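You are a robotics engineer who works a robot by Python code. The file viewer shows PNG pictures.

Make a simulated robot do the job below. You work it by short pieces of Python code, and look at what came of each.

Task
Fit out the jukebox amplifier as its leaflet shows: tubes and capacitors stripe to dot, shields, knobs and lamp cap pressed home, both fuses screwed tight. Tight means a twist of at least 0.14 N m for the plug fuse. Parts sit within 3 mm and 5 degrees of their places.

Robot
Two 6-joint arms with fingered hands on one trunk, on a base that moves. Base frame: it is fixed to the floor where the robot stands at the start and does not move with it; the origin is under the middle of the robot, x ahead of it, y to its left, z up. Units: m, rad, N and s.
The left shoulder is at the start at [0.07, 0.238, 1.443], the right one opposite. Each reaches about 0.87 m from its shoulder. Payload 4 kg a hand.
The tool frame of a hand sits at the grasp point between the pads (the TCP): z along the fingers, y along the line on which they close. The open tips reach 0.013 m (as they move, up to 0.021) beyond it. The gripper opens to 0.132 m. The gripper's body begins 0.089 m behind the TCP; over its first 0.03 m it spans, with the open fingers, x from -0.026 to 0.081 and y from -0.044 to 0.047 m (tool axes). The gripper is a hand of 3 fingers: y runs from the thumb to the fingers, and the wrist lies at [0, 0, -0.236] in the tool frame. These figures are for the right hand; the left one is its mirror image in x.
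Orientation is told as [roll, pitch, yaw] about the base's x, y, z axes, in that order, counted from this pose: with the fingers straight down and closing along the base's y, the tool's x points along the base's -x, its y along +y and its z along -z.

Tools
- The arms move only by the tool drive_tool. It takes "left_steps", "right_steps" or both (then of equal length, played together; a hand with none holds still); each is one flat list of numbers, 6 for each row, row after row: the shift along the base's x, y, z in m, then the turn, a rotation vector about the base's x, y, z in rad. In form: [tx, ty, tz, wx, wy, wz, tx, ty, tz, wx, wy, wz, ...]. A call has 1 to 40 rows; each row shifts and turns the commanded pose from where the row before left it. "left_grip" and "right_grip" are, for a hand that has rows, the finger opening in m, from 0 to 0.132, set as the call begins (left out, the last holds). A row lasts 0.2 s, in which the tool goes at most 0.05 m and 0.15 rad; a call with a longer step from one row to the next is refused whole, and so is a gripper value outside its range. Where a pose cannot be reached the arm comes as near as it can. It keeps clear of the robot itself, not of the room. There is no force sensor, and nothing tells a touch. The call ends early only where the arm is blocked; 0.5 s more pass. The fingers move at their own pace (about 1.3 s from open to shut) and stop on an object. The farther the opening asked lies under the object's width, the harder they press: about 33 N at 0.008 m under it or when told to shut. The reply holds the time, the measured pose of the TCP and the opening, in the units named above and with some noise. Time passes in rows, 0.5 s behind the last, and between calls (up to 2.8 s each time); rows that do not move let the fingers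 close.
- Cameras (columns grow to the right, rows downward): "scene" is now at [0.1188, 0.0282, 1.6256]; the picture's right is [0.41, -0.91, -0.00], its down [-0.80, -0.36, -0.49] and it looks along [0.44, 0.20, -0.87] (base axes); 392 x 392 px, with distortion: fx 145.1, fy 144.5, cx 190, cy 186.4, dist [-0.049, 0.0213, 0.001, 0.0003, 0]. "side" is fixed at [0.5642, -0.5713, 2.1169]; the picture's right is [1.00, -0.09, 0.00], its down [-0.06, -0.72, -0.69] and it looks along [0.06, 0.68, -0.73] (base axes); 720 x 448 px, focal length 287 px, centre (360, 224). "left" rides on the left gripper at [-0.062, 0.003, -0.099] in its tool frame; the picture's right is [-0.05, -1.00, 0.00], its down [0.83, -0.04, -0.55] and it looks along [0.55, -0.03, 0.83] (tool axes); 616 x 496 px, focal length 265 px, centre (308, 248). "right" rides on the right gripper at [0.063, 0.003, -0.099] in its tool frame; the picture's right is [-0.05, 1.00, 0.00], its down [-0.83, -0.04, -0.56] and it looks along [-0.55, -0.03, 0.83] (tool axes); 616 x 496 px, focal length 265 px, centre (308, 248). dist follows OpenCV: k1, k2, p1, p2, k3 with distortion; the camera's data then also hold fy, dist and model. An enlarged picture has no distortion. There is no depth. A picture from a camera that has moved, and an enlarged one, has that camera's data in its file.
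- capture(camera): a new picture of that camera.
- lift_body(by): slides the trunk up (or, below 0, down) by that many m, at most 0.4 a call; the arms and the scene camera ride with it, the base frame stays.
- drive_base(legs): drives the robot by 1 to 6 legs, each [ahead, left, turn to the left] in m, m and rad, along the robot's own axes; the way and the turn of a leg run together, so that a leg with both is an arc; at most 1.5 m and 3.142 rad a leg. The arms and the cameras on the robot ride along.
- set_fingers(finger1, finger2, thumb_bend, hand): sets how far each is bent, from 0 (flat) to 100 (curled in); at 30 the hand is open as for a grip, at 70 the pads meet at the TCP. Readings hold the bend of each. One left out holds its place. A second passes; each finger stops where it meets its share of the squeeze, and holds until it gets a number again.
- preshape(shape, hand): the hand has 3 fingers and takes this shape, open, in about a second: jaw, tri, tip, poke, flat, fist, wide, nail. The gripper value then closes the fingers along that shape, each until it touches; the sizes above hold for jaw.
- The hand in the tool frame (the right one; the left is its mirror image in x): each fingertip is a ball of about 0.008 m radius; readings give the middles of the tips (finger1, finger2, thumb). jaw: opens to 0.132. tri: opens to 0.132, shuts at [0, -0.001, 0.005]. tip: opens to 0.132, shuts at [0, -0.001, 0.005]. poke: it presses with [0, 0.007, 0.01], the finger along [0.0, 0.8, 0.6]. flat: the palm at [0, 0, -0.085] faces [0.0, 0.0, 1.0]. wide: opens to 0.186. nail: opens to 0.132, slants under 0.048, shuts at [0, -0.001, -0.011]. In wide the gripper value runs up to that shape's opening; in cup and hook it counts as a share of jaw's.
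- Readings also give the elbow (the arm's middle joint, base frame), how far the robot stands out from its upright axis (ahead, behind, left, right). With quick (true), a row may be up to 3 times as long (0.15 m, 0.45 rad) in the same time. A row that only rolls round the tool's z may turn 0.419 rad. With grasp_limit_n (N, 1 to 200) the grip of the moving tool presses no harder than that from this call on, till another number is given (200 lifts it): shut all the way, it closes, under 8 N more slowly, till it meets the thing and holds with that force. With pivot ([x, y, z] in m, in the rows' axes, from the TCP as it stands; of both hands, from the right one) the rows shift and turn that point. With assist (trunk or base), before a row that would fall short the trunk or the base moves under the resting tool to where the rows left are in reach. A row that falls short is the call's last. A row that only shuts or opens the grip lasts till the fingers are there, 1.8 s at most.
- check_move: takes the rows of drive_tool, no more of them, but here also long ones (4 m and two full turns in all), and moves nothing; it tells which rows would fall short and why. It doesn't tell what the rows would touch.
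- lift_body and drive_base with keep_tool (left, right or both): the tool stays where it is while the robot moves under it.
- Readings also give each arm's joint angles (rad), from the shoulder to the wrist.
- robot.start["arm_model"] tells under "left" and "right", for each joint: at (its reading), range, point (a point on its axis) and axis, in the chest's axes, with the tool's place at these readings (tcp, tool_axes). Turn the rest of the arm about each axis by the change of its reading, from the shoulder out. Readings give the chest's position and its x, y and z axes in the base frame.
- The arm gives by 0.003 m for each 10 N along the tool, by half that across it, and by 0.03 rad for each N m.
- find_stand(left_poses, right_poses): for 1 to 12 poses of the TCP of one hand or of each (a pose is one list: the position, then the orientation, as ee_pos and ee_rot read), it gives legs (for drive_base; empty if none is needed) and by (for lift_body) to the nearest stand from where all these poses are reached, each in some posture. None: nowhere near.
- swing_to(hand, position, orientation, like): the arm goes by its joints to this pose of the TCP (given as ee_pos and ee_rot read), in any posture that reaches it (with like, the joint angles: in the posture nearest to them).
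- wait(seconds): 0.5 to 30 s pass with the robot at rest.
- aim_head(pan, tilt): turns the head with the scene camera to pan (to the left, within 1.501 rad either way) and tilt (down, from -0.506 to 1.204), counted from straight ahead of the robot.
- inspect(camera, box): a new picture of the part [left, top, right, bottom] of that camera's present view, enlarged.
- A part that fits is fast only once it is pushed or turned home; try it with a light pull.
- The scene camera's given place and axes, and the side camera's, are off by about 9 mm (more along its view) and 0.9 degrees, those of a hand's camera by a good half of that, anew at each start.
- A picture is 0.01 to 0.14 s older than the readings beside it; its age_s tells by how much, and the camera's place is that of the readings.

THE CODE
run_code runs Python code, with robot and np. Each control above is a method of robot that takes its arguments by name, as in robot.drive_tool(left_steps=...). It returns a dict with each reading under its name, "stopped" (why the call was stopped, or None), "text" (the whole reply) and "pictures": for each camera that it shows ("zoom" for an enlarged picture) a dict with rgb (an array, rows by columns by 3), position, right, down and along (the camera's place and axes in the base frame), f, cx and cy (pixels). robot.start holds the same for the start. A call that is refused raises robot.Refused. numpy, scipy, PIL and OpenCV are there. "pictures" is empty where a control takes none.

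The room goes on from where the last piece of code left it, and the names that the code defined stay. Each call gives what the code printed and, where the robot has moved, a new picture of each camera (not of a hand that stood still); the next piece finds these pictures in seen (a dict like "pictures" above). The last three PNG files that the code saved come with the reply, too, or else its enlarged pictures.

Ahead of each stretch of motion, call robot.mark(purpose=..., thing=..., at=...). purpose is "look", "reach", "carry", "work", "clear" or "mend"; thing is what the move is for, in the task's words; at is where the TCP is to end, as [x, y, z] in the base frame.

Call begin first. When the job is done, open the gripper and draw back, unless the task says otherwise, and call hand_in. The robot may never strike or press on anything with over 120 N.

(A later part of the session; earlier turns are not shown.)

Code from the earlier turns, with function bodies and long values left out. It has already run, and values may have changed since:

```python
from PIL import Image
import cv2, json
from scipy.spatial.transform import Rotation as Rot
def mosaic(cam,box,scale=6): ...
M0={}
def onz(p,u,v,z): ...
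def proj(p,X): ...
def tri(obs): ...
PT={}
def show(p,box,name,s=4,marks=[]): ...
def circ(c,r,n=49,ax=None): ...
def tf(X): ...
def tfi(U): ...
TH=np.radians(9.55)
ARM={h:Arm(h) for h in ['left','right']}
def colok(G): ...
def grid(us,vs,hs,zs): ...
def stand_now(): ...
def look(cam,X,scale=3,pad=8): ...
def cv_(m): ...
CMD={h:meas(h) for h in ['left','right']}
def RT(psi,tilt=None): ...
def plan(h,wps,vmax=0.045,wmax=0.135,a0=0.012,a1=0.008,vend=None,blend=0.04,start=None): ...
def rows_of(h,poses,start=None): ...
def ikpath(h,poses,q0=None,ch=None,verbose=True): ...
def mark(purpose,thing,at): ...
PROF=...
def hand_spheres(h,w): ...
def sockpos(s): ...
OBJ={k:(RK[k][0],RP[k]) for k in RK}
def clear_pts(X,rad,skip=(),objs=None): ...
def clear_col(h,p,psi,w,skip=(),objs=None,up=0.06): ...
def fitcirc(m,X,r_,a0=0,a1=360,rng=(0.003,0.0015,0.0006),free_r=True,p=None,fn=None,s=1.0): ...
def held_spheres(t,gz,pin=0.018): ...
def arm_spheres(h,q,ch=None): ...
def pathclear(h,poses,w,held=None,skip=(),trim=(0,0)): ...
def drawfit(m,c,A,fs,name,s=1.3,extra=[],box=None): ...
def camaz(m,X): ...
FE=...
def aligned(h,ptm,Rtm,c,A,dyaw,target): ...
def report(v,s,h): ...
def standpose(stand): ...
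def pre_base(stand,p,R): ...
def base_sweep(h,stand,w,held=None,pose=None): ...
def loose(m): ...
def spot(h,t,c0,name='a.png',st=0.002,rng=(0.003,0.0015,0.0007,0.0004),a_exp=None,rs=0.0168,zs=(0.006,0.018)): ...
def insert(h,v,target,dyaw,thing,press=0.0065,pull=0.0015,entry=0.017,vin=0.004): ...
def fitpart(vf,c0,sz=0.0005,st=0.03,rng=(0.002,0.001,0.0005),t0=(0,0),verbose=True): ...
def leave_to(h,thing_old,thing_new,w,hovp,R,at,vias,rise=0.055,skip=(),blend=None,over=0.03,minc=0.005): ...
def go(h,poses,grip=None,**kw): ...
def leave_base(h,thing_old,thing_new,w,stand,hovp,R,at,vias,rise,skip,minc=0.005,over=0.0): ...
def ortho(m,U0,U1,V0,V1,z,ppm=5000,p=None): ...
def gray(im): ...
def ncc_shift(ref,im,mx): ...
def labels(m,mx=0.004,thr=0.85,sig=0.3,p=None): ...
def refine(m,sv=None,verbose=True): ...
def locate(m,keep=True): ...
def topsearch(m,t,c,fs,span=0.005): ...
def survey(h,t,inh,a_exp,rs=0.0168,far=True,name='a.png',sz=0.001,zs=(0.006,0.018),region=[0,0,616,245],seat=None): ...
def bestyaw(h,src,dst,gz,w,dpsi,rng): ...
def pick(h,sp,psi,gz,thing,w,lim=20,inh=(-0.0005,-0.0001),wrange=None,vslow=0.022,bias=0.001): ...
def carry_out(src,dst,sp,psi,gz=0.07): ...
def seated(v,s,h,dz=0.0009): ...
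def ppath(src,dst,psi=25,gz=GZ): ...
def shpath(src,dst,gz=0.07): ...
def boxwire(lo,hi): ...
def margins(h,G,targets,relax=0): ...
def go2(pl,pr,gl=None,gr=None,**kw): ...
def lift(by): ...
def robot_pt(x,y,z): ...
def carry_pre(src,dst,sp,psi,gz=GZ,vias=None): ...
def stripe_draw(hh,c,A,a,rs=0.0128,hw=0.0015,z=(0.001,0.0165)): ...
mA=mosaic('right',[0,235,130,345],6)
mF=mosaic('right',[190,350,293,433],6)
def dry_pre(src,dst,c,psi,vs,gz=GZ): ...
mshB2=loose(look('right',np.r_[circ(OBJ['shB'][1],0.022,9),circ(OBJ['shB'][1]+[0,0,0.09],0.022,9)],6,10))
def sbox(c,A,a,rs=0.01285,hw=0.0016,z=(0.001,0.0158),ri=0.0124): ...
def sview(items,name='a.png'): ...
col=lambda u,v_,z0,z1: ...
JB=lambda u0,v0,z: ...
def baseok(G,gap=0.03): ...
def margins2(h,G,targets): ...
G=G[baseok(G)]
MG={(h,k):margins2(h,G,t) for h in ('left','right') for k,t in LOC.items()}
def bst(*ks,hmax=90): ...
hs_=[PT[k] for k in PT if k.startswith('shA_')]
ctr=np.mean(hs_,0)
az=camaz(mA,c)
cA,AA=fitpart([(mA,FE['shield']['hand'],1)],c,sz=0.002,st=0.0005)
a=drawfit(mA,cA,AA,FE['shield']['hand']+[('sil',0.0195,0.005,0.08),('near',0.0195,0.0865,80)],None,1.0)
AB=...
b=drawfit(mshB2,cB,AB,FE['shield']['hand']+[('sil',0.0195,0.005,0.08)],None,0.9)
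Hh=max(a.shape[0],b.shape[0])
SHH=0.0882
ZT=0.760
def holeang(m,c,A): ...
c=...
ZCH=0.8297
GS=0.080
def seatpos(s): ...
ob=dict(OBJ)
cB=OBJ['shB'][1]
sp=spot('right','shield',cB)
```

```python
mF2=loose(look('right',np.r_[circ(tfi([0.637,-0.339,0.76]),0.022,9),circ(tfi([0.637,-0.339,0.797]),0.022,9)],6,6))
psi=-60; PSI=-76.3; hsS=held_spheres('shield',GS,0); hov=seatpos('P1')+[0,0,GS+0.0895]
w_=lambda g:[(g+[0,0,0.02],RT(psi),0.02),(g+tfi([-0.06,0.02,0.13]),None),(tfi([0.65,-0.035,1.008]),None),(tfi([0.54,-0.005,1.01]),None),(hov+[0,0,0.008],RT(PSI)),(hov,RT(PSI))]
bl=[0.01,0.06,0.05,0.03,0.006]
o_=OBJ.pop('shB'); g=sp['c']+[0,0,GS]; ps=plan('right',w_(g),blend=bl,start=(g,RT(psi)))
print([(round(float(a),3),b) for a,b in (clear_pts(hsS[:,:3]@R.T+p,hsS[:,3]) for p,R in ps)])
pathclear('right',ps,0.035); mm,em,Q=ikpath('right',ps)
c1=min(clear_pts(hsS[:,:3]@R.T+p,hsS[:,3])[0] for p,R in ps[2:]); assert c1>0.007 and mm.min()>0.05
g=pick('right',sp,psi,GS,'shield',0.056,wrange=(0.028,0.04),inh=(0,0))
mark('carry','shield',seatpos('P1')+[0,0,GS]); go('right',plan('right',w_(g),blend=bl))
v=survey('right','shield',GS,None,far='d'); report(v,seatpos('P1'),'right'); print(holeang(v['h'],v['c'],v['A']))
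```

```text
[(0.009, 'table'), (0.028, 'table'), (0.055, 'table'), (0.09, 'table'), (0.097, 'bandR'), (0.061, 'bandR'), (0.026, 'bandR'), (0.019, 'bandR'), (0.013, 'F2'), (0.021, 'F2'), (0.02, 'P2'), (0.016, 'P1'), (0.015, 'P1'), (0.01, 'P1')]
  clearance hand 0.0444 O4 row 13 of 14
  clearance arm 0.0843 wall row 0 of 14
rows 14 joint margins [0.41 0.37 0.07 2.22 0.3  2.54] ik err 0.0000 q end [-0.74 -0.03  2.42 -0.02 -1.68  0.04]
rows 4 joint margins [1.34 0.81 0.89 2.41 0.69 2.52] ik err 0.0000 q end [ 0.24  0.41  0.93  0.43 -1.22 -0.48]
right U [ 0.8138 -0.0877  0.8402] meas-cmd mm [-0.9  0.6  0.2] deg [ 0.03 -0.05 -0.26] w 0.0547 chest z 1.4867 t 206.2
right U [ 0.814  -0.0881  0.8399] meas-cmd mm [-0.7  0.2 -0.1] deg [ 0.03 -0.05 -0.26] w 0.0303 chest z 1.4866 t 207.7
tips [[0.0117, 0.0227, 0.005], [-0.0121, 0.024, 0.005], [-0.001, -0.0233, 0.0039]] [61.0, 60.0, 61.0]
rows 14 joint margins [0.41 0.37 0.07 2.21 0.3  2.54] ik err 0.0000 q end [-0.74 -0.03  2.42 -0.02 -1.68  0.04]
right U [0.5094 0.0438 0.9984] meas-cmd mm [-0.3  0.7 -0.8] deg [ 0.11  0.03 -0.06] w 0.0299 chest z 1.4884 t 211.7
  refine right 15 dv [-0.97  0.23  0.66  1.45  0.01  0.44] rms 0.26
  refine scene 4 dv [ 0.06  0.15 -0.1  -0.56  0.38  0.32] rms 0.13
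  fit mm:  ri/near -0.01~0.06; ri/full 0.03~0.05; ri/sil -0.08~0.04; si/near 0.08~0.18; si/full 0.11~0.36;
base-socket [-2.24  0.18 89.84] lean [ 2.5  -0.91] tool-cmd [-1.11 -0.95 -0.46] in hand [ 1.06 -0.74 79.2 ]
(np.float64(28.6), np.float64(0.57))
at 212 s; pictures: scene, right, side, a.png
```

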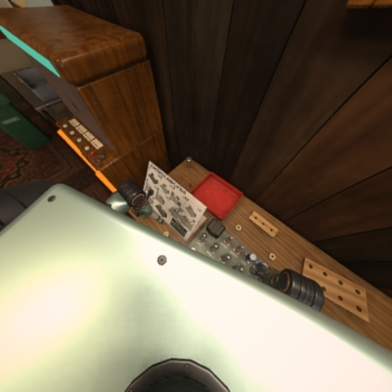

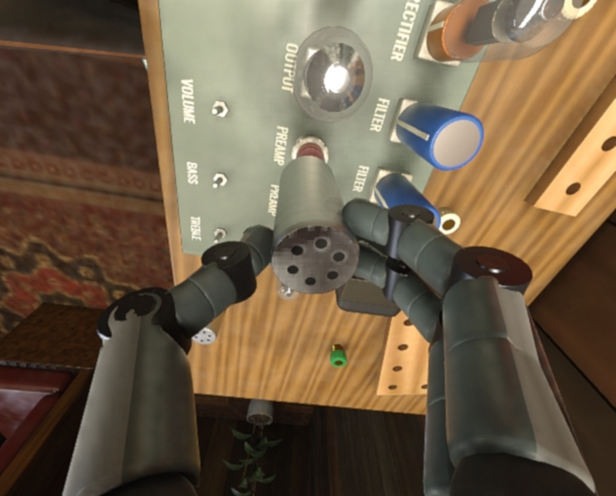

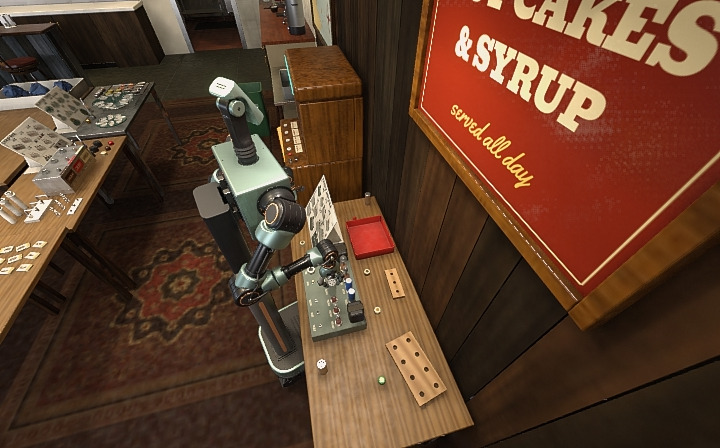

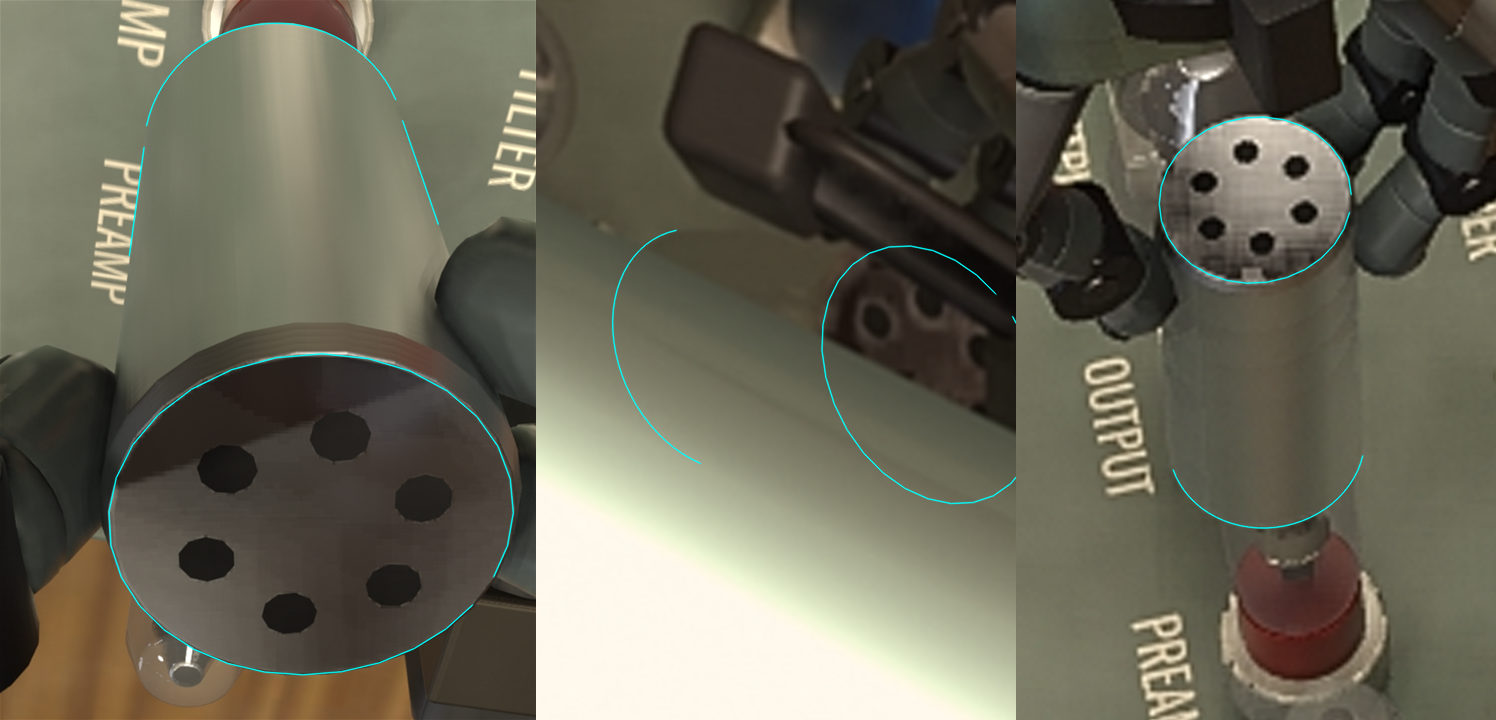

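```python
def lower_to(h,v,target,dyaw,thing,top,stop,vv=0.018):
    CMD[h]=(v['pt'],v['Rt']); seat,R=aligned(h,v['pt'],v['Rt'],v['c'],v['A'],dyaw,target); mark('carry',thing,seat)
    e=min(top,v['c'][2]-target[2]-0.001)
    go(h,plan(h,[(seat+[0,0,e],R,0.008),(seat+[0,0,stop],R,vv)],blend=0.002,a0=0.006))
lower_to('right',v,seatpos('P1'),1.4,'shield',0.083,0.021)
v=survey('right','shield',GS-0.0008,None,far='d'); report(v,seatpos('P1'),'right'); print(holeang(v['h'],v['c'],v['A']))
```

```text
rows 7 joint margins [0.38 0.34 0.1  2.8  0.35 2.95] ik err 0.0000 q end [-0.75 -0.04  2.2  -0.05 -1.41  0.02]
right U [0.5081 0.043  0.9298] meas-cmd mm [ 0.7 -0.2 -0.1] deg [-0.08  0.07  0.01] w 0.0299 chest z 1.4884 t 213.6
  refine right 9 dv [-1.16  0.51  0.86  0.5   0.81 -0.11] rms 0.21
  refine scene 4 dv [ 0.05  0.15 -0.12 -0.58  0.4   0.4 ] rms 0.15
  fit mm:  ri/near -0.03~0.08; ri/full -0.01~0.06; ri/sil -0.02~0.03; si/near -0.11~0.24; si/full -0.04~0.14;
base-socket [ 0.02 -0.48 21.88] lean [0.11 0.02] tool-cmd [ 0.11 -0.38  0.87] in hand [ 1.03 -0.74 79.19]
(np.float64(30.1), np.float64(0.62))
at 214 s; pictures: scene, right, side, a.png
```

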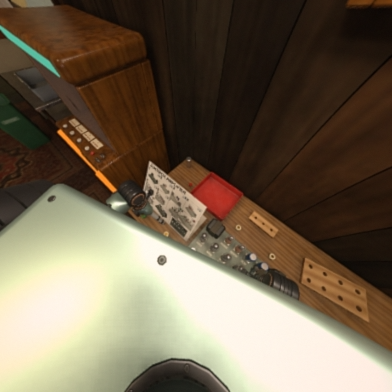

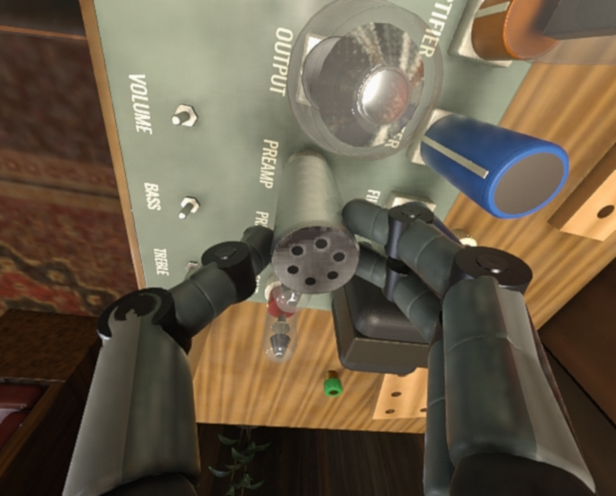

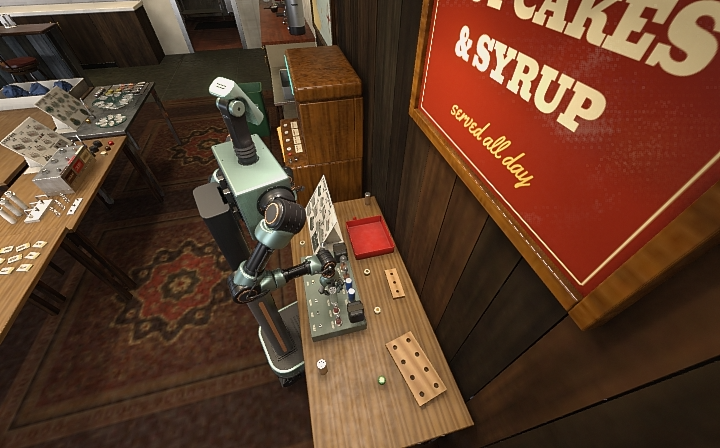

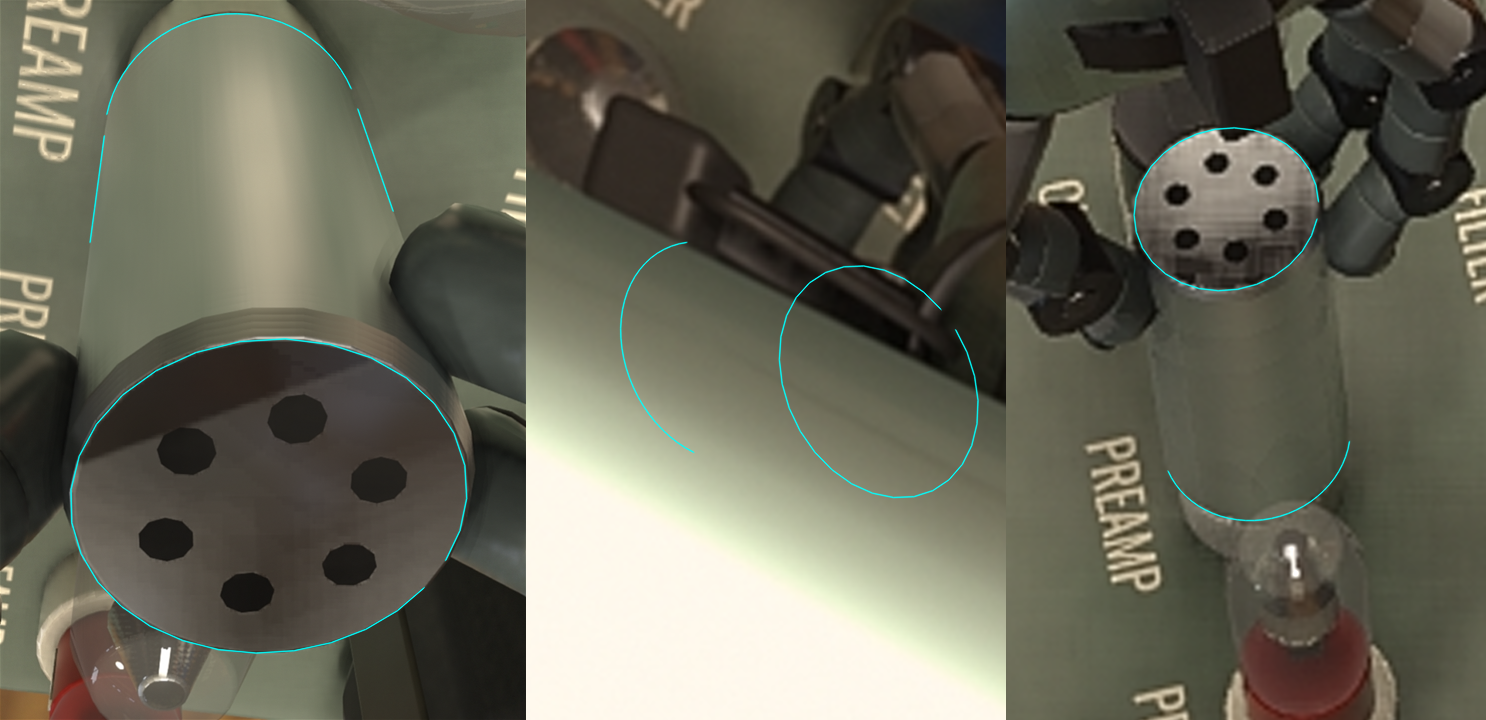

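```python
seat,Rs=insert('right',v,seatpos('P1'),0.0,'shield',entry=0.0185)
v=survey('right','shield',GS,None,far='d',sz=0.003,seat=seatpos('P1')); report(v,seatpos('P1'),'right'); seated(v,seatpos('P1'),'right'); print(holeang(v['h'],v['c'],v['A']))
```

```text
rows 11 joint margins [0.4  0.36 0.33 2.81 0.6  2.98] ik err 0.0000 q end [-0.73 -0.04  2.13 -0.05 -1.36  0.02]
right U [0.5082 0.0445 0.9093] meas-cmd mm [ 0.9  1.3 -1.1] deg [-0.22  0.07  0.02] w 0.0303 chest z 1.4882 t 216.2
  refine right 8 dv [-1.29 -1.13  1.1   2.12 -0.1  -1.25] rms 0.19
  refine scene 4 dv [ 0.05  0.11 -0.14 -0.51  0.43  0.39] rms 0.17
  fit mm:  ri/near -0.06~0.08; ri/full -0.02~0.06; ri/sil -0.04~0.07; si/near -0.22~0.48; si/full -0.03~0.42;
base-socket [ 0.27 -0.03  1.36] lean [-0.17 -0.02] tool-cmd [ 0.59 -0.04 -0.71] in hand [ 1.17 -0.82 78.61]
NOT SURE
(np.float64(29.9), np.float64(0.62))
at 216 s; pictures: scene, right, side, a.png
```

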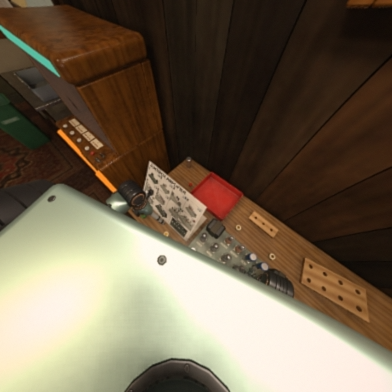

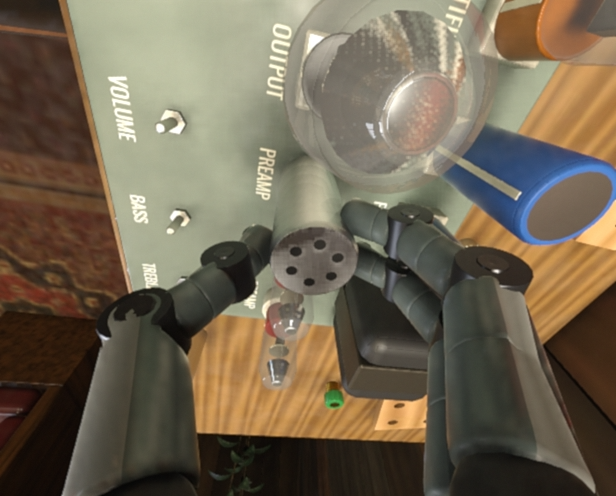

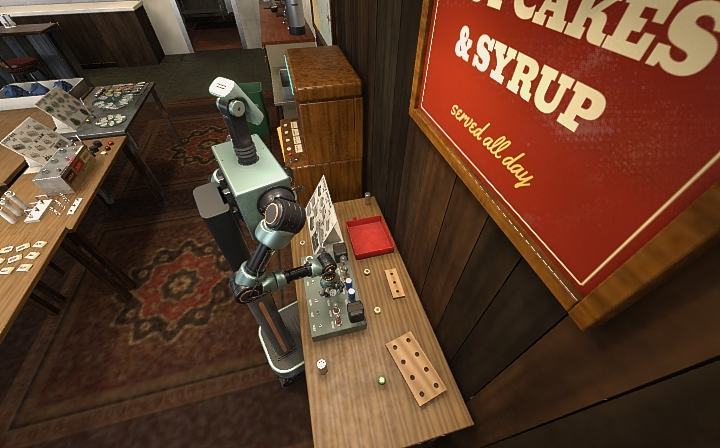

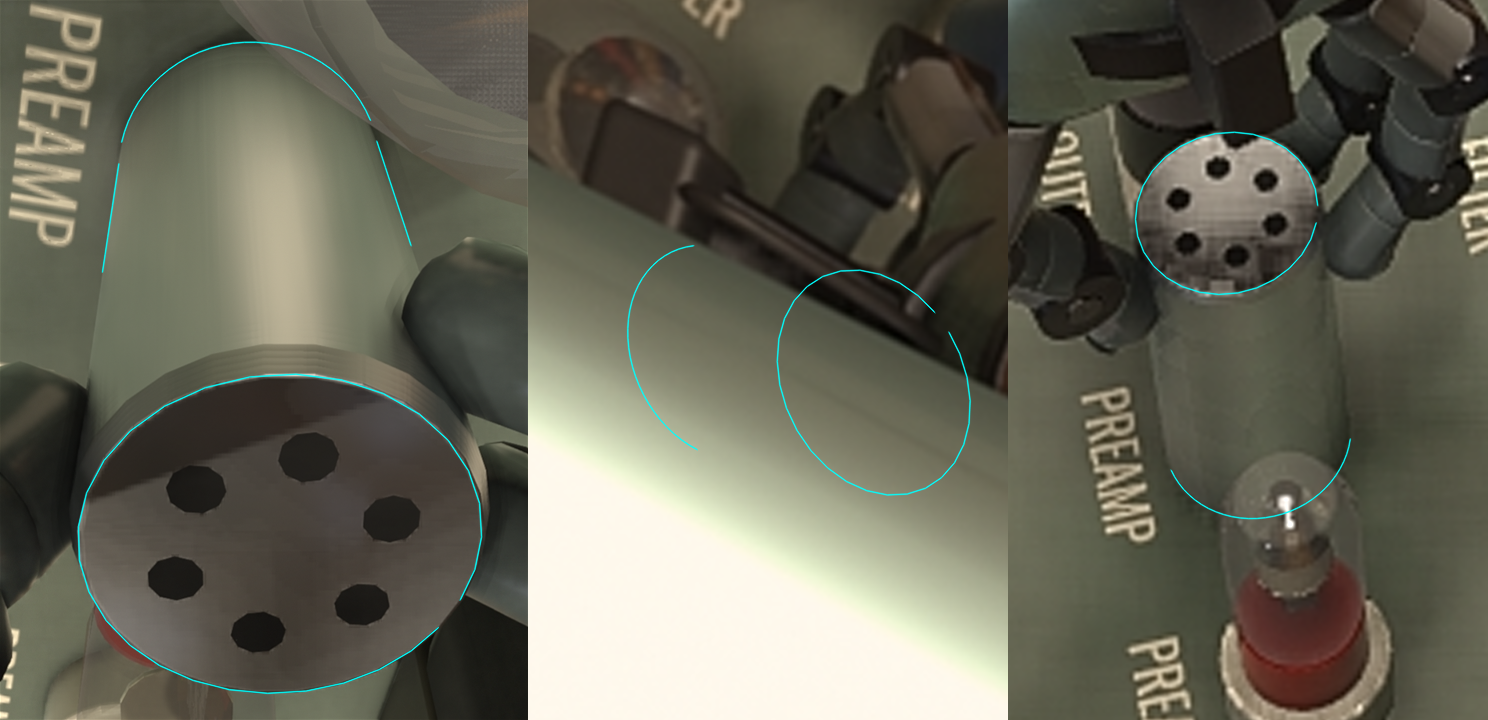

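```python
vs1=v; mark('work','shield',CMD['right'][0]+[0,0,0.0013])
go('right',[(CMD['right'][0]+[0,0,0.0013],CMD['right'][1])])
v=survey('right','shield',GS,None,far='d',sz=0.003,seat=seatpos('P1')); report(v,seatpos('P1'),'right')
```

```text
rows 1 joint margins [0.42 0.36 0.38 2.81 0.65 2.98] ik err 0.0000 q end [-0.74 -0.04  2.13 -0.05 -1.36  0.02]
right U [0.5081 0.0445 0.9095] meas-cmd mm [ 0.8  1.3 -2.2] deg [-0.3   0.16 -0.04] w 0.0302 chest z 1.4883 t 216.6
  refine right 8 dv [-1.34 -0.95  1.08  2.01  0.11 -1.09] rms 0.18
  refine scene 4 dv [ 0.01  0.13 -0.14 -0.59  0.31  0.44] rms 0.16
  fit mm:  ri/near -0.08~0.10; ri/full -0.02~0.05; ri/sil -0.05~0.06; si/near -0.26~0.55; si/full -0.17~0.30;
base-socket [ 0.21 -0.11  1.57] lean [-0.18 -0.01] tool-cmd [ 0.46 -0.08 -1.66] in hand [ 1.16 -0.8  78.74]
at 217 s; pictures: scene, side, a.png
```

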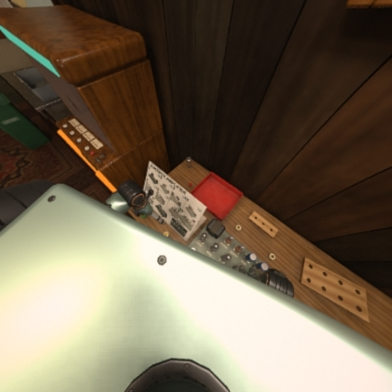

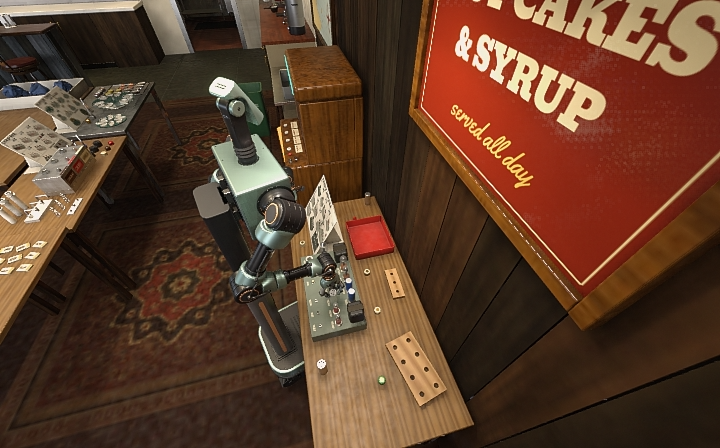

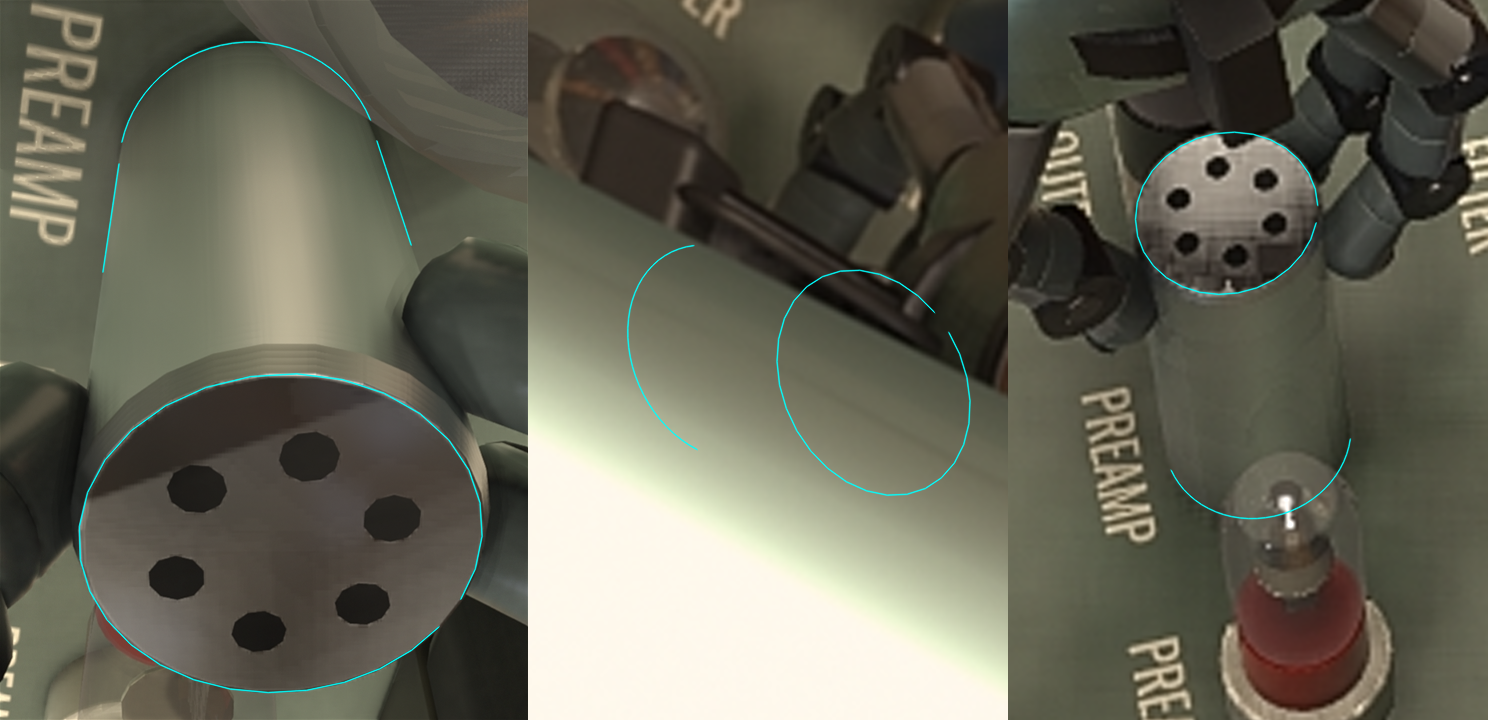

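```python
OBJ['P1']=('shield',seatpos('P1')+[0,0,0.0012]); vSh1=v
X=tri([(cv_(mF2),*proj(cv_(mF2),fitcirc(mF2,tfi([0.637,-0.339,0.7945]),0.0088,rng=(0.003,0.0015,0.0006),fn=None)[0])),(cv_(mF),*proj(cv_(mF),fitcirc(mF,tfi([0.637,-0.339,0.7945]),0.0088)[0]))]); print(tf(X))
dd=look('side',[X],6); dd['view']=M0['side']['view']; cc,rr,e=fitcirc(dd,tfi([0.637,-0.339,0.7945]),0.0088); print(tf(cc),rr,e)
ob=[(cv_(m_),*proj(cv_(m_),fitcirc(m_,tfi([0.637,-0.339,0.7945]),0.0088)[0])) for m_ in (mF,mF2,dd)]; X=tri(ob); print(tf(X),[np.round(proj(p,X)-[u,v_],1) for p,u,v_ in ob],[round(fitcirc(m_,X,0.0088)[1],5) for m_ in (mF,mF2,dd)])
FA=X; ims=[]
for m_ in (mF,mF2):
    p=cv_(m_); uv=proj(p,X-[0,0,0.017]); r_=0.032*m_['f']/((X-p['position'])@p['along']); b=[uv[0]-r_,uv[1]-r_,uv[0]+r_,uv[1]+r_]
    ims.append(np.vstack([show(p,b,None,300/r_)[:599,:599],show(p,b,None,300/r_,[circ(X,0.0088),circ(X-[0,0,0.002],0.0175),circ(X-[0,0,0.018],0.0175),circ(np.r_[X[:2],0.76],0.012)])[:599,:599]]))
Image.fromarray(np.hstack(ims)).save('a.png')
```

```text
[ 0.6377 -0.3406  0.7939]
[ 0.637  -0.3386  0.7945] 0.008978044967908915 0.04790883153744256
[ 0.6374 -0.3391  0.7946] [array([0.8, 1.8]), array([-4.1, -4.5]), array([0.8, 0.6])] [np.float64(0.00875), np.float64(0.00895), np.float64(0.00898)]
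at 217 s; pictures: a.png
```

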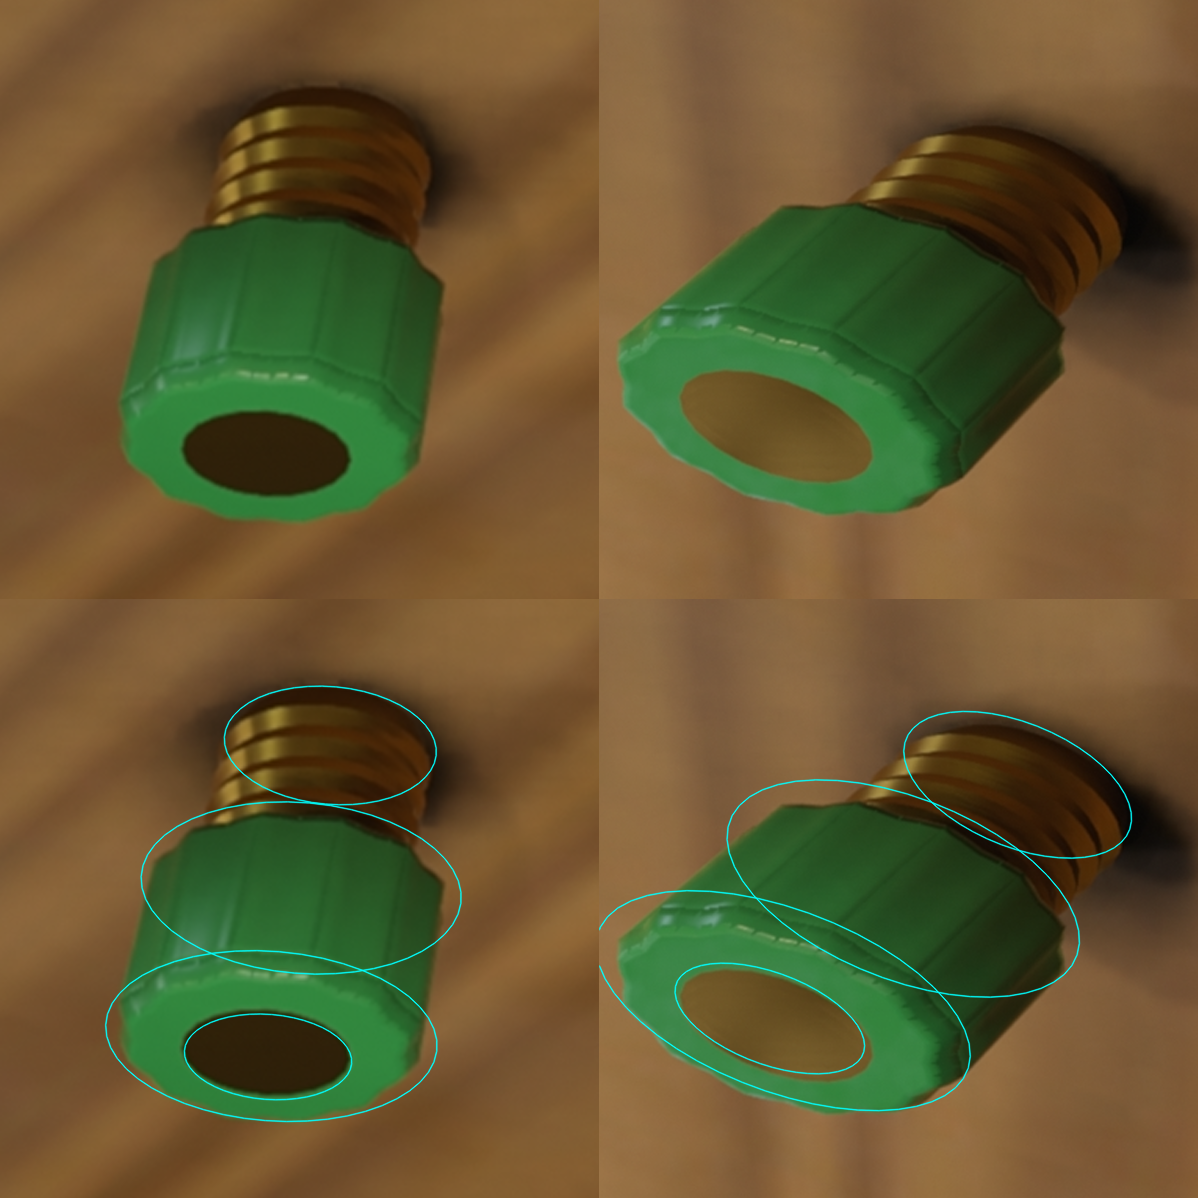

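```python
PROF['fuse']=[(0.0115,0),(0.0115,0.0164),(0.0162,0.0165),(0.0162,0.0345)]; FH=0.0345
OBJ['fA']=('fuse',np.r_[FA[:2],ZT]); OBJ['fB']=('fuse',np.r_[PT['fuseB'][:2],ZT]); OBJ['k1']=('knob',tfi([0.397,0.5,ZT])); OBJ['k2']=('knob',np.r_[PT['k2'][:2],ZT]); OBJ['k3']=('knob',np.r_[PT['k3'][:2],ZT])
OBJ['shC']=('shield',tfi([0.8766,0.759,ZT]))
G1=grid(np.arange(0.2,0.281,0.005),np.arange(0.35,0.56,0.01),np.arange(-50,21,2.5),[1.488,1.46,1.43]); G1=G1[baseok(G1)]
m=margins2('left',G1,[(0.8766,0.759,0.84),(0.8766,0.759,0.88)])
for z in (1.488,1.46,1.43):
  for hd in (-30,-20,-10,0):
    k=(G1[:,2]==hd)&(G1[:,3]==z); i=np.where(k,m,-9).argmax(); print(G1[i].round(3),round(m[i],3))
```

```text
[  0.26    0.45  -30.      1.488] 0.229
[  0.28    0.47  -20.      1.488] 0.226
[  0.2     0.35  -10.      1.488] -1.0
[0.2   0.35  0.    1.488] -1.0
[  0.26   0.45 -30.     1.46] 0.324
[  0.28   0.47 -20.     1.46] 0.321
[  0.28   0.45 -10.     1.46] 0.155
[0.2  0.35 0.   1.46] -1.0
[  0.26   0.45 -30.     1.43] 0.4
[  0.28   0.43 -20.     1.43] 0.365
[  0.28   0.45 -10.     1.43] 0.271
[0.2  0.35 0.   1.43] -1.0
at 217 s; pictures: none, as the robot has not moved
```

```python
def at_stand(h,stand,poses,q0=None,w=0.05,held=None,skip=()):
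    ch=standpose(stand); q=np.array(ARM[h].at if q0 is None else q0,float)
    if q0 is None:
        q=np.array([0,0.2,0,1.5,0.2,-1.5,0.]); yaw=Rot.from_matrix(ch[1].T@poses[0][1]@RT(-np.degrees(TH)).T).as_rotvec()[2]
        q[6]=(1.6+yaw) if h=='left' else (-1.57-yaw); q[6]=(q[6]+np.pi)%(2*np.pi)-np.pi
    mm,em,Q=ikpath(h,poses,q0=q,ch=ch,verbose=False); hs=hand_spheres(h,w)
    a=min((clear_pts(arm_spheres(h,q,ch)[:,:3],arm_spheres(h,q,ch)[:,3],skip) for q in Q),key=lambda t:t[0])
    b=min((clear_pts(hs[:,:3]@R.T+p,hs[:,3],skip) for p,R in poses),key=lambda t:t[0])
    print(h,stand,'margins',np.round(mm,2),'err %.4f'%em,'q1 %.2f..%.2f'%(min(q[1] for q in Q),max(q[1] for q in Q)),'q6 %.2f..%.2f'%(Q[0][6],Q[-1][6]),'arm %.3f %s'%a,'hand %.3f %s'%b)
    return Q
cC=OBJ['shC'][1]
for st in [(0.26,0.44,-25,1.487),(0.265,0.43,-25,1.487),(0.27,0.45,-22,1.487),(0.26,0.44,-30,1.487),(0.25,0.42,-25,1.487)]:
    for psi in (-90,):
        at_stand('left',st,[(cC+[0,0,GS+dz],RT(psi)) for dz in (0.04,0.02,0,-0.01)],w=0.056,skip=['shC'])
    print(baseok(np.array([st]),0.03),colok(np.array([st])))
for psi in range(-180,181,30): print(psi,'%.3f %s'%clear_col('left',cC+[0,0,GS],psi,0.056,['shC']),end='; ')
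```

```text
left (0.26, 0.44, -25, 1.487) margins [1.4  0.93 0.41 2.24 0.76 2.88] err 0.0000 q1 0.53..0.61 q6 0.04..-0.12 arm 0.021 wall hand 0.004 wall
[ True] [ True]
left (0.265, 0.43, -25, 1.487) margins [1.38 0.95 0.45 2.21 0.77 2.88] err 0.0000 q1 0.54..0.63 q6 0.04..-0.13 arm 0.021 wall hand 0.004 wall
[ True] [ True]
left (0.27, 0.45, -22, 1.487) margins [1.43 0.87 0.49 2.33 0.73 2.92] err 0.0000 q1 0.47..0.54 q6 0.05..-0.08 arm 0.021 wall hand 0.004 wall
[ True] [ True]
left (0.26, 0.44, -30, 1.487) margins [1.25 1.02 0.56 2.09 0.8  2.9 ] err 0.0000 q1 0.62..0.71 q6 0.10..-0.06 arm 0.021 wall hand 0.004 wall
[ True] [ True]
left (0.25, 0.42, -25, 1.487) margins [1.47 0.94 0.17 2.23 0.79 2.76] err 0.0160 q1 0.54..0.62 q6 -0.04..-0.25 arm 0.021 wall hand 0.004 wall
[ True] [ True]
-180 0.041 wall; -150 0.020 wall; -120 0.005 wall; -90 0.004 wall; -60 0.005 wall; -30 -0.010 wall; 0 -0.014 wall; 30 -0.008 wall; 60 0.011 wall; 90 0.004 wall; 120 0.011 wall; 150 0.028 wall; 180 0.041 wall;
at 217 s; pictures: none, as the robot has not moved
```

```python
mr_=loose(mosaic('right',[0,200,616,496],2)); Image.fromarray(mr_['rgb']).save('a.png')
m=np.minimum.reduce([MG[('left',k)] for k in ('shA','P3','P2')])
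for hd in (-50,-40,-30,-20):
    k=(G[:,2]==hd)&(m>0.25); d=np.hypot(G[:,0]-0.27,G[:,1]-0.45); i=np.where(k,d,9).argmin(); print(G[i].round(3),round(m[i],3))
m=np.minimum.reduce([MG[('right',k)] for k in ('H1','H2','fB')])
for hd in (10,20,30,40,50):
    k=(G[:,2]==hd)&(m>0.2); d=np.hypot(G[:,0]-0.0,G[:,1]+0.2); i=np.where(k,d,9).argmin(); print(G[i].round(3),round(m[i],3))
print(tf(cv_(mr_)['position']))
```

```text
[ -0.112   0.    -50.      1.488] 0.273
[ -0.1    -0.125 -40.      1.488] 0.255
[ -0.137  -0.2   -30.      1.488] 0.258
[  0.025  -0.35  -20.      1.488] 0.251
[ -0.25   -0.7   -90.      1.488] -1.0
[-0.05   0.775 20.     1.488] 0.217
[-0.137  0.65  30.     1.488] 0.214
[-0.112  0.575 40.     1.488] 0.226
[-0.175  0.55  50.     1.488] 0.207
[0.4915 0.1087 1.0068]
at 217 s; pictures: a.png
```

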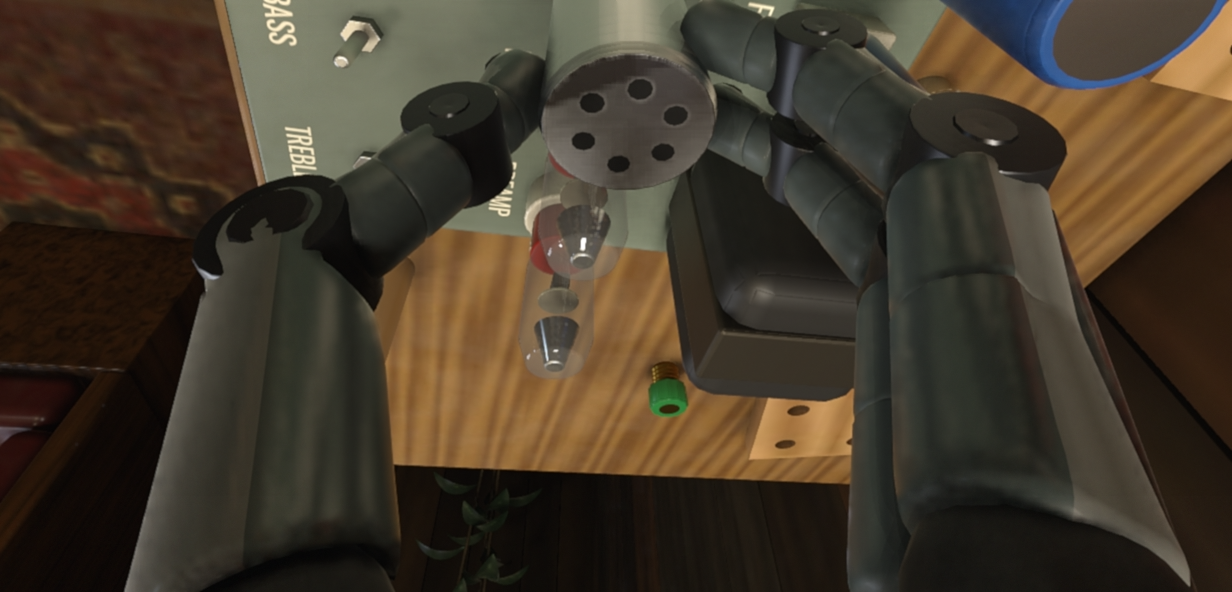

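```python
print('booth foot',tf(onz(cv_(mr_),100,228,0.0)))
FE['fuse']={'hand':[('full',0.009,FH,0),('near',0.0158,0.0165,60),('near',0.0105,0,40)],'far':[('full',0.009,FH,0)]}
cF=OBJ['fA'][1]; GF=0.033
leave_to('right','shield','fuse',0.05,cF+[0,0,FH+0.03],RT(-40),cF+[0,0,GF],[tfi([0.535,-0.09,0.958]),tfi([0.61,-0.27,0.90])],rise=0.04,skip=['P1'],over=0.02)
sp=spot('right','fuse',cF)
```

```text
booth foot [-0.599  -1.2412  0.    ]
  clearance hand 0.0187 O4 row 0 of 16
  clearance arm 0.0690 O4 row 0 of 16
right U [0.509  0.0441 0.9109] meas-cmd mm [ 1.6  0.8 -0.8] deg [-0.17 -0.1   0.02] w 0.0494 chest z 1.4884 t 217.7
tips [[0.0118, 0.0332, 0.0054], [-0.0122, 0.0333, 0.0047], [-0.0001, -0.0337, 0.0038]] [55.0, 55.0, 55.0]
rows 16 joint margins [0.11 0.36 0.24 1.66 0.54 1.76] ik err 0.0000 q end [-0.3   0.83  0.86  1.16 -0.87 -1.24]
right U [ 0.6386 -0.3378  0.8238] meas-cmd mm [ 1.2  1.3 -0.7] deg [-0.11 -0.13  0.03] w 0.0499 chest z 1.4875 t 222.1
  fit mm:  ri/full -0.03~0.01; ri/near 0.06~0.20; ri/near 0.04~0.18;
part - expected [ 1.59  0.81 -0.02] lean [ 0. -0.] tool-cmd [2.92 0.99 0.74]
at 222 s; pictures: scene, right, side, a.png
```

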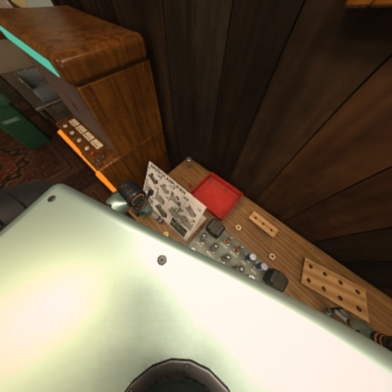

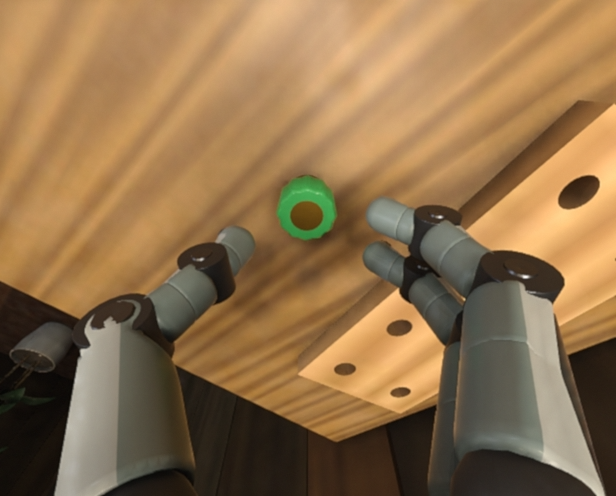

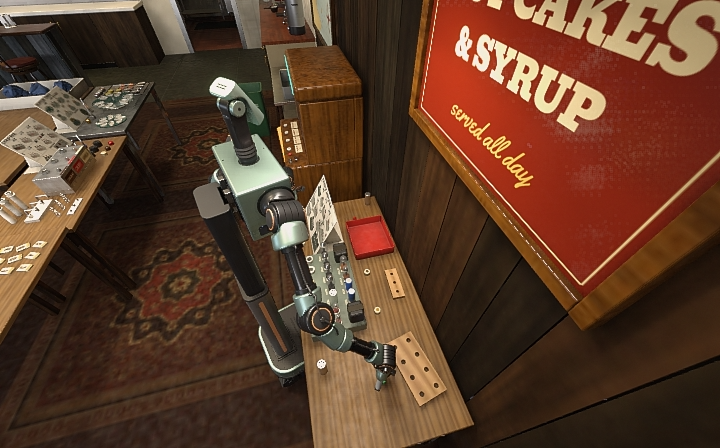

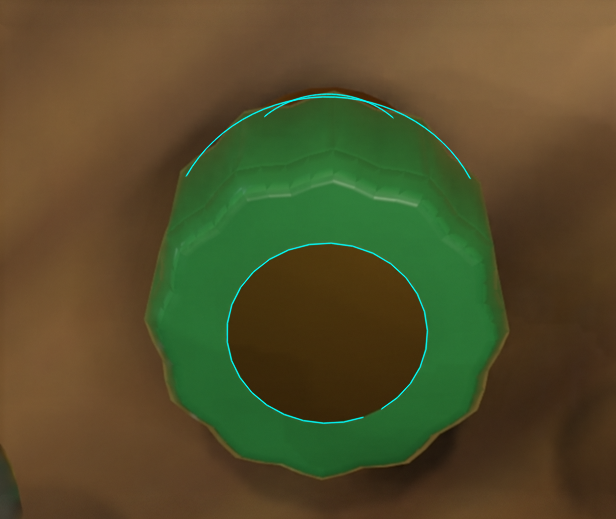

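```python
GF=0.032; o_=OBJ.pop('fA'); hsF=held_spheres('fuse',GF,0)
g=pick('right',sp,-40,GF,'fuse',0.05,wrange=(0.02,0.034),inh=(0,0))
S1=(0.27,0.45,-27,1.487)
hd=stand_now()[2]
pr=plan('right',[(g+[0,0,0.03],RT(-40),0.02),(tfi([0.61,-0.22,0.96]),None),(robot_pt(0.27,-0.31,1.015),RT(hd+10))],blend=[0.015,0.08])
pathclear('right',pr,0.028,held=hsF,trim=(2,0)); ikpath('right',pr)
hp,hR=pre_base(S1,tfi([0.82,0.73,1.075]),RT(-145)); print(tf(hp))
pl=plan('left',[(tfi([0.42,0.66,1.06]),None),(hp,hR)],blend=0.05); pathclear('left',pl,0.056); pathclear('left',pl[:6],0.132); ikpath('left',pl)
base_sweep('left',S1,0.056,pose=(hp,hR)); base_sweep('right',S1,0.028,held=hsF,pose=pr[-1]); print(len(pl),len(pr))
print(robot.check_move(left_steps=rows_of('left',pl))['text'],robot.check_move(right_steps=rows_of('right',pr))['text'])
```

```text
rows 4 joint margins [0.88 1.14 0.58 1.71 1.14 1.6 ] ik err 0.0000 q end [-0.12  0.74  0.61  1.12 -0.84 -1.41]
right U [ 0.6377 -0.3377  0.7904] meas-cmd mm [-1.9  1.4 -1.6] deg [ 0.32  0.11 -0.32] w 0.0499 chest z 1.4875 t 223.3
right U [ 0.6379 -0.3379  0.7905] meas-cmd mm [-1.7  1.2 -1.5] deg [ 0.23  0.18 -0.32] w 0.0264 chest z 1.4874 t 224.7
tips [[0.0126, 0.0222, 0.0051], [-0.0111, 0.0206, 0.0047], [0.0006, -0.0192, 0.0036]] [62.0, 62.0, 63.0]
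  clearance hand 0.0286 table row 0 of 14
  clearance held 0.0490 table row 2 of 14
  clearance arm 0.1396 table row 0 of 14
rows 14 joint margins [-0.09  0.01  0.23  1.68  1.14  1.67] ik err 0.0531 q end [-1.25  2.55  2.28  0.4  -0.47  0.47]
[0.4541 0.7911 1.075 ]
  clearance hand 0.1087 leaflet row 19 of 20
  clearance arm 0.1797 leaflet row 19 of 20
  clearance hand 0.1325 leaflet row 5 of 6
  clearance arm 0.1917 leaflet row 0 of 6
rows 20 joint margins [0.44 0.92 0.21 1.52 0.36 1.12] ik err 0.0194 q end [-0.44  1.44  1.86  1.31 -1.19 -0.18]
  base sweep left 0.0360 leaflet
  base sweep right 0.0621 F2
20 14
left hand would fall short: row 10, 11, 13 (row 10: the arm can't take that pose from this posture; short by 0.009 m and 0.07 rad; another posture of the arm reaches the last pose; with assist the robot looks for a place from which the rows are in reach)
left fingertips at the last pose, as now bent (base frame): [[0.389, 0.841, 1.07], [0.39, 0.865, 1.07], [0.24, 0.856, 1.071]] right hand would fall short: row 7, 8 (row 7: joint 1 at its end (1 is at the shoulder); short by 0.039 m and 0.122 rad; another posture of the arm reaches the last pose; with assist the robot looks for a place from which the rows are in reach)
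right fingertips at the last pose, as now bent (base frame): [[0.577, 0.102, 1.008], [0.597, 0.116, 1.008], [0.611, 0.077, 1.01]]
at 225 s; pictures: scene, right, side
```

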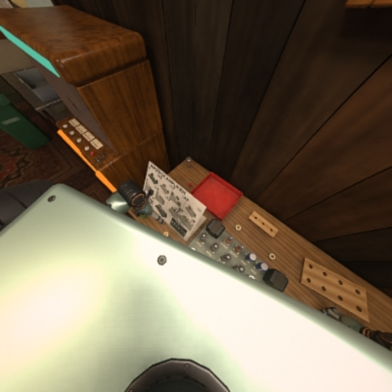

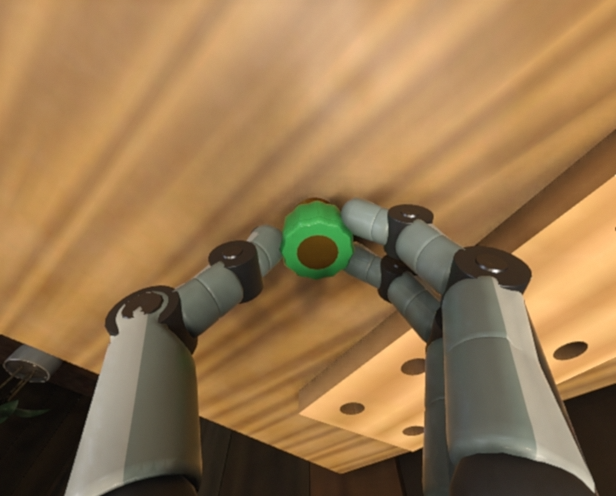

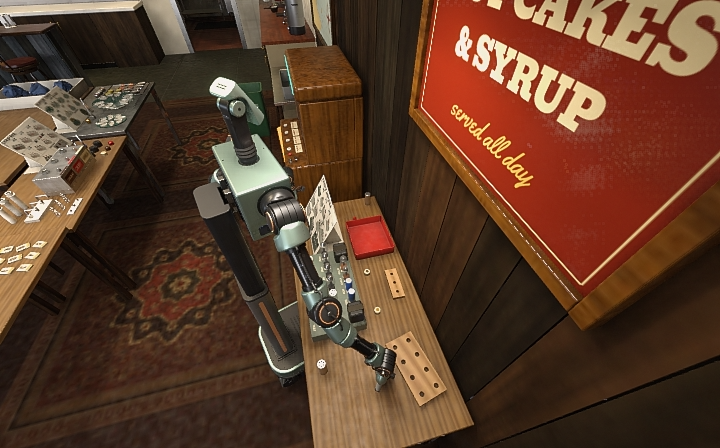

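```python
pr=plan('right',[(g+[0,0,0.025],RT(-40),0.02),(tfi([0.68,-0.17,0.875]),None),(tfi([0.68,-0.07,0.975]),None),(robot_pt(0.28,-0.31,1.015),RT(hd+10))],blend=[0.015,0.06,0.05])
pathclear('right',pr,0.028,held=hsF,trim=(2,0)); ikpath('right',pr)
hp,hR=pre_base(S1,tfi([0.76,0.62,1.065]),RT(-140)); print(tf(hp))
pl=plan('left',[(tfi([0.42,0.61,1.05]),None),(hp,hR)],blend=0.05); pathclear('left',pl,0.056); pathclear('left',pl[:6],0.132); Q=ikpath('left',pl)[2]
base_sweep('left',S1,0.056,pose=(hp,hR)); base_sweep('right',S1,0.028,held=hsF,pose=pr[-1]); print(len(pl),len(pr))
print(robot.check_move(left_steps=rows_of('left',pl))['text'],robot.check_move(right_steps=rows_of('right',pr))['text'])
p2=plan('left',[(tfi([0.82,0.70,0.98]),None),(cC+[0,0,SHH+0.045],RT(-192)),(cC+[0,0,SHH+0.027],RT(-192))],blend=[0.05,0.015],start=(tfi([0.76,0.62,1.065]),RT(-140)))
_=at_stand('left',S1,p2+[(cC+[0,0,GS],RT(-192))],q0=Q[-1],w=0.056,skip=['shC'])
```

```text
clearance hand 0.0276 table row 0 of 15
  clearance held 0.0345 table row 2 of 15
  clearance arm 0.1084 trafoR row 6 of 15
rows 15 joint margins [0.7  0.96 0.26 1.73 0.29 1.6 ] ik err 0.0000 q end [-0.45  0.56  2.26  0.51 -1.72 -1.4 ]
[0.4882 0.6706 1.065 ]
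  clearance hand 0.0746 leaflet row 18 of 19
  clearance arm 0.1451 leaflet row 18 of 19
  clearance hand 0.1268 leaflet row 5 of 6
  clearance arm 0.1916 leaflet row 0 of 6
rows 19 joint margins [0.56 0.91 0.19 2.07 0.23 1.13] ik err 0.0000 q end [-0.17  0.78  2.1   0.78 -1.78 -0.03]
  base sweep left 0.0260 leaflet
  base sweep right 0.0617 F2
19 15
every row is in reach
left fingertips at the last pose, as now bent (base frame): [[0.444, 0.735, 1.06], [0.442, 0.759, 1.06], [0.294, 0.736, 1.061]] every row is in reach
right fingertips at the last pose, as now bent (base frame): [[0.586, 0.107, 1.008], [0.606, 0.121, 1.008], [0.62, 0.081, 1.01]]
left (0.27, 0.45, -27, 1.487) margins [0.96 0.98 0.45 2.05 0.26 1.23] err 0.0000 q1 0.58..0.83 q6 -0.07..-1.77 arm 0.021 wall hand 0.035 wall
at 225 s; pictures: scene, side
```

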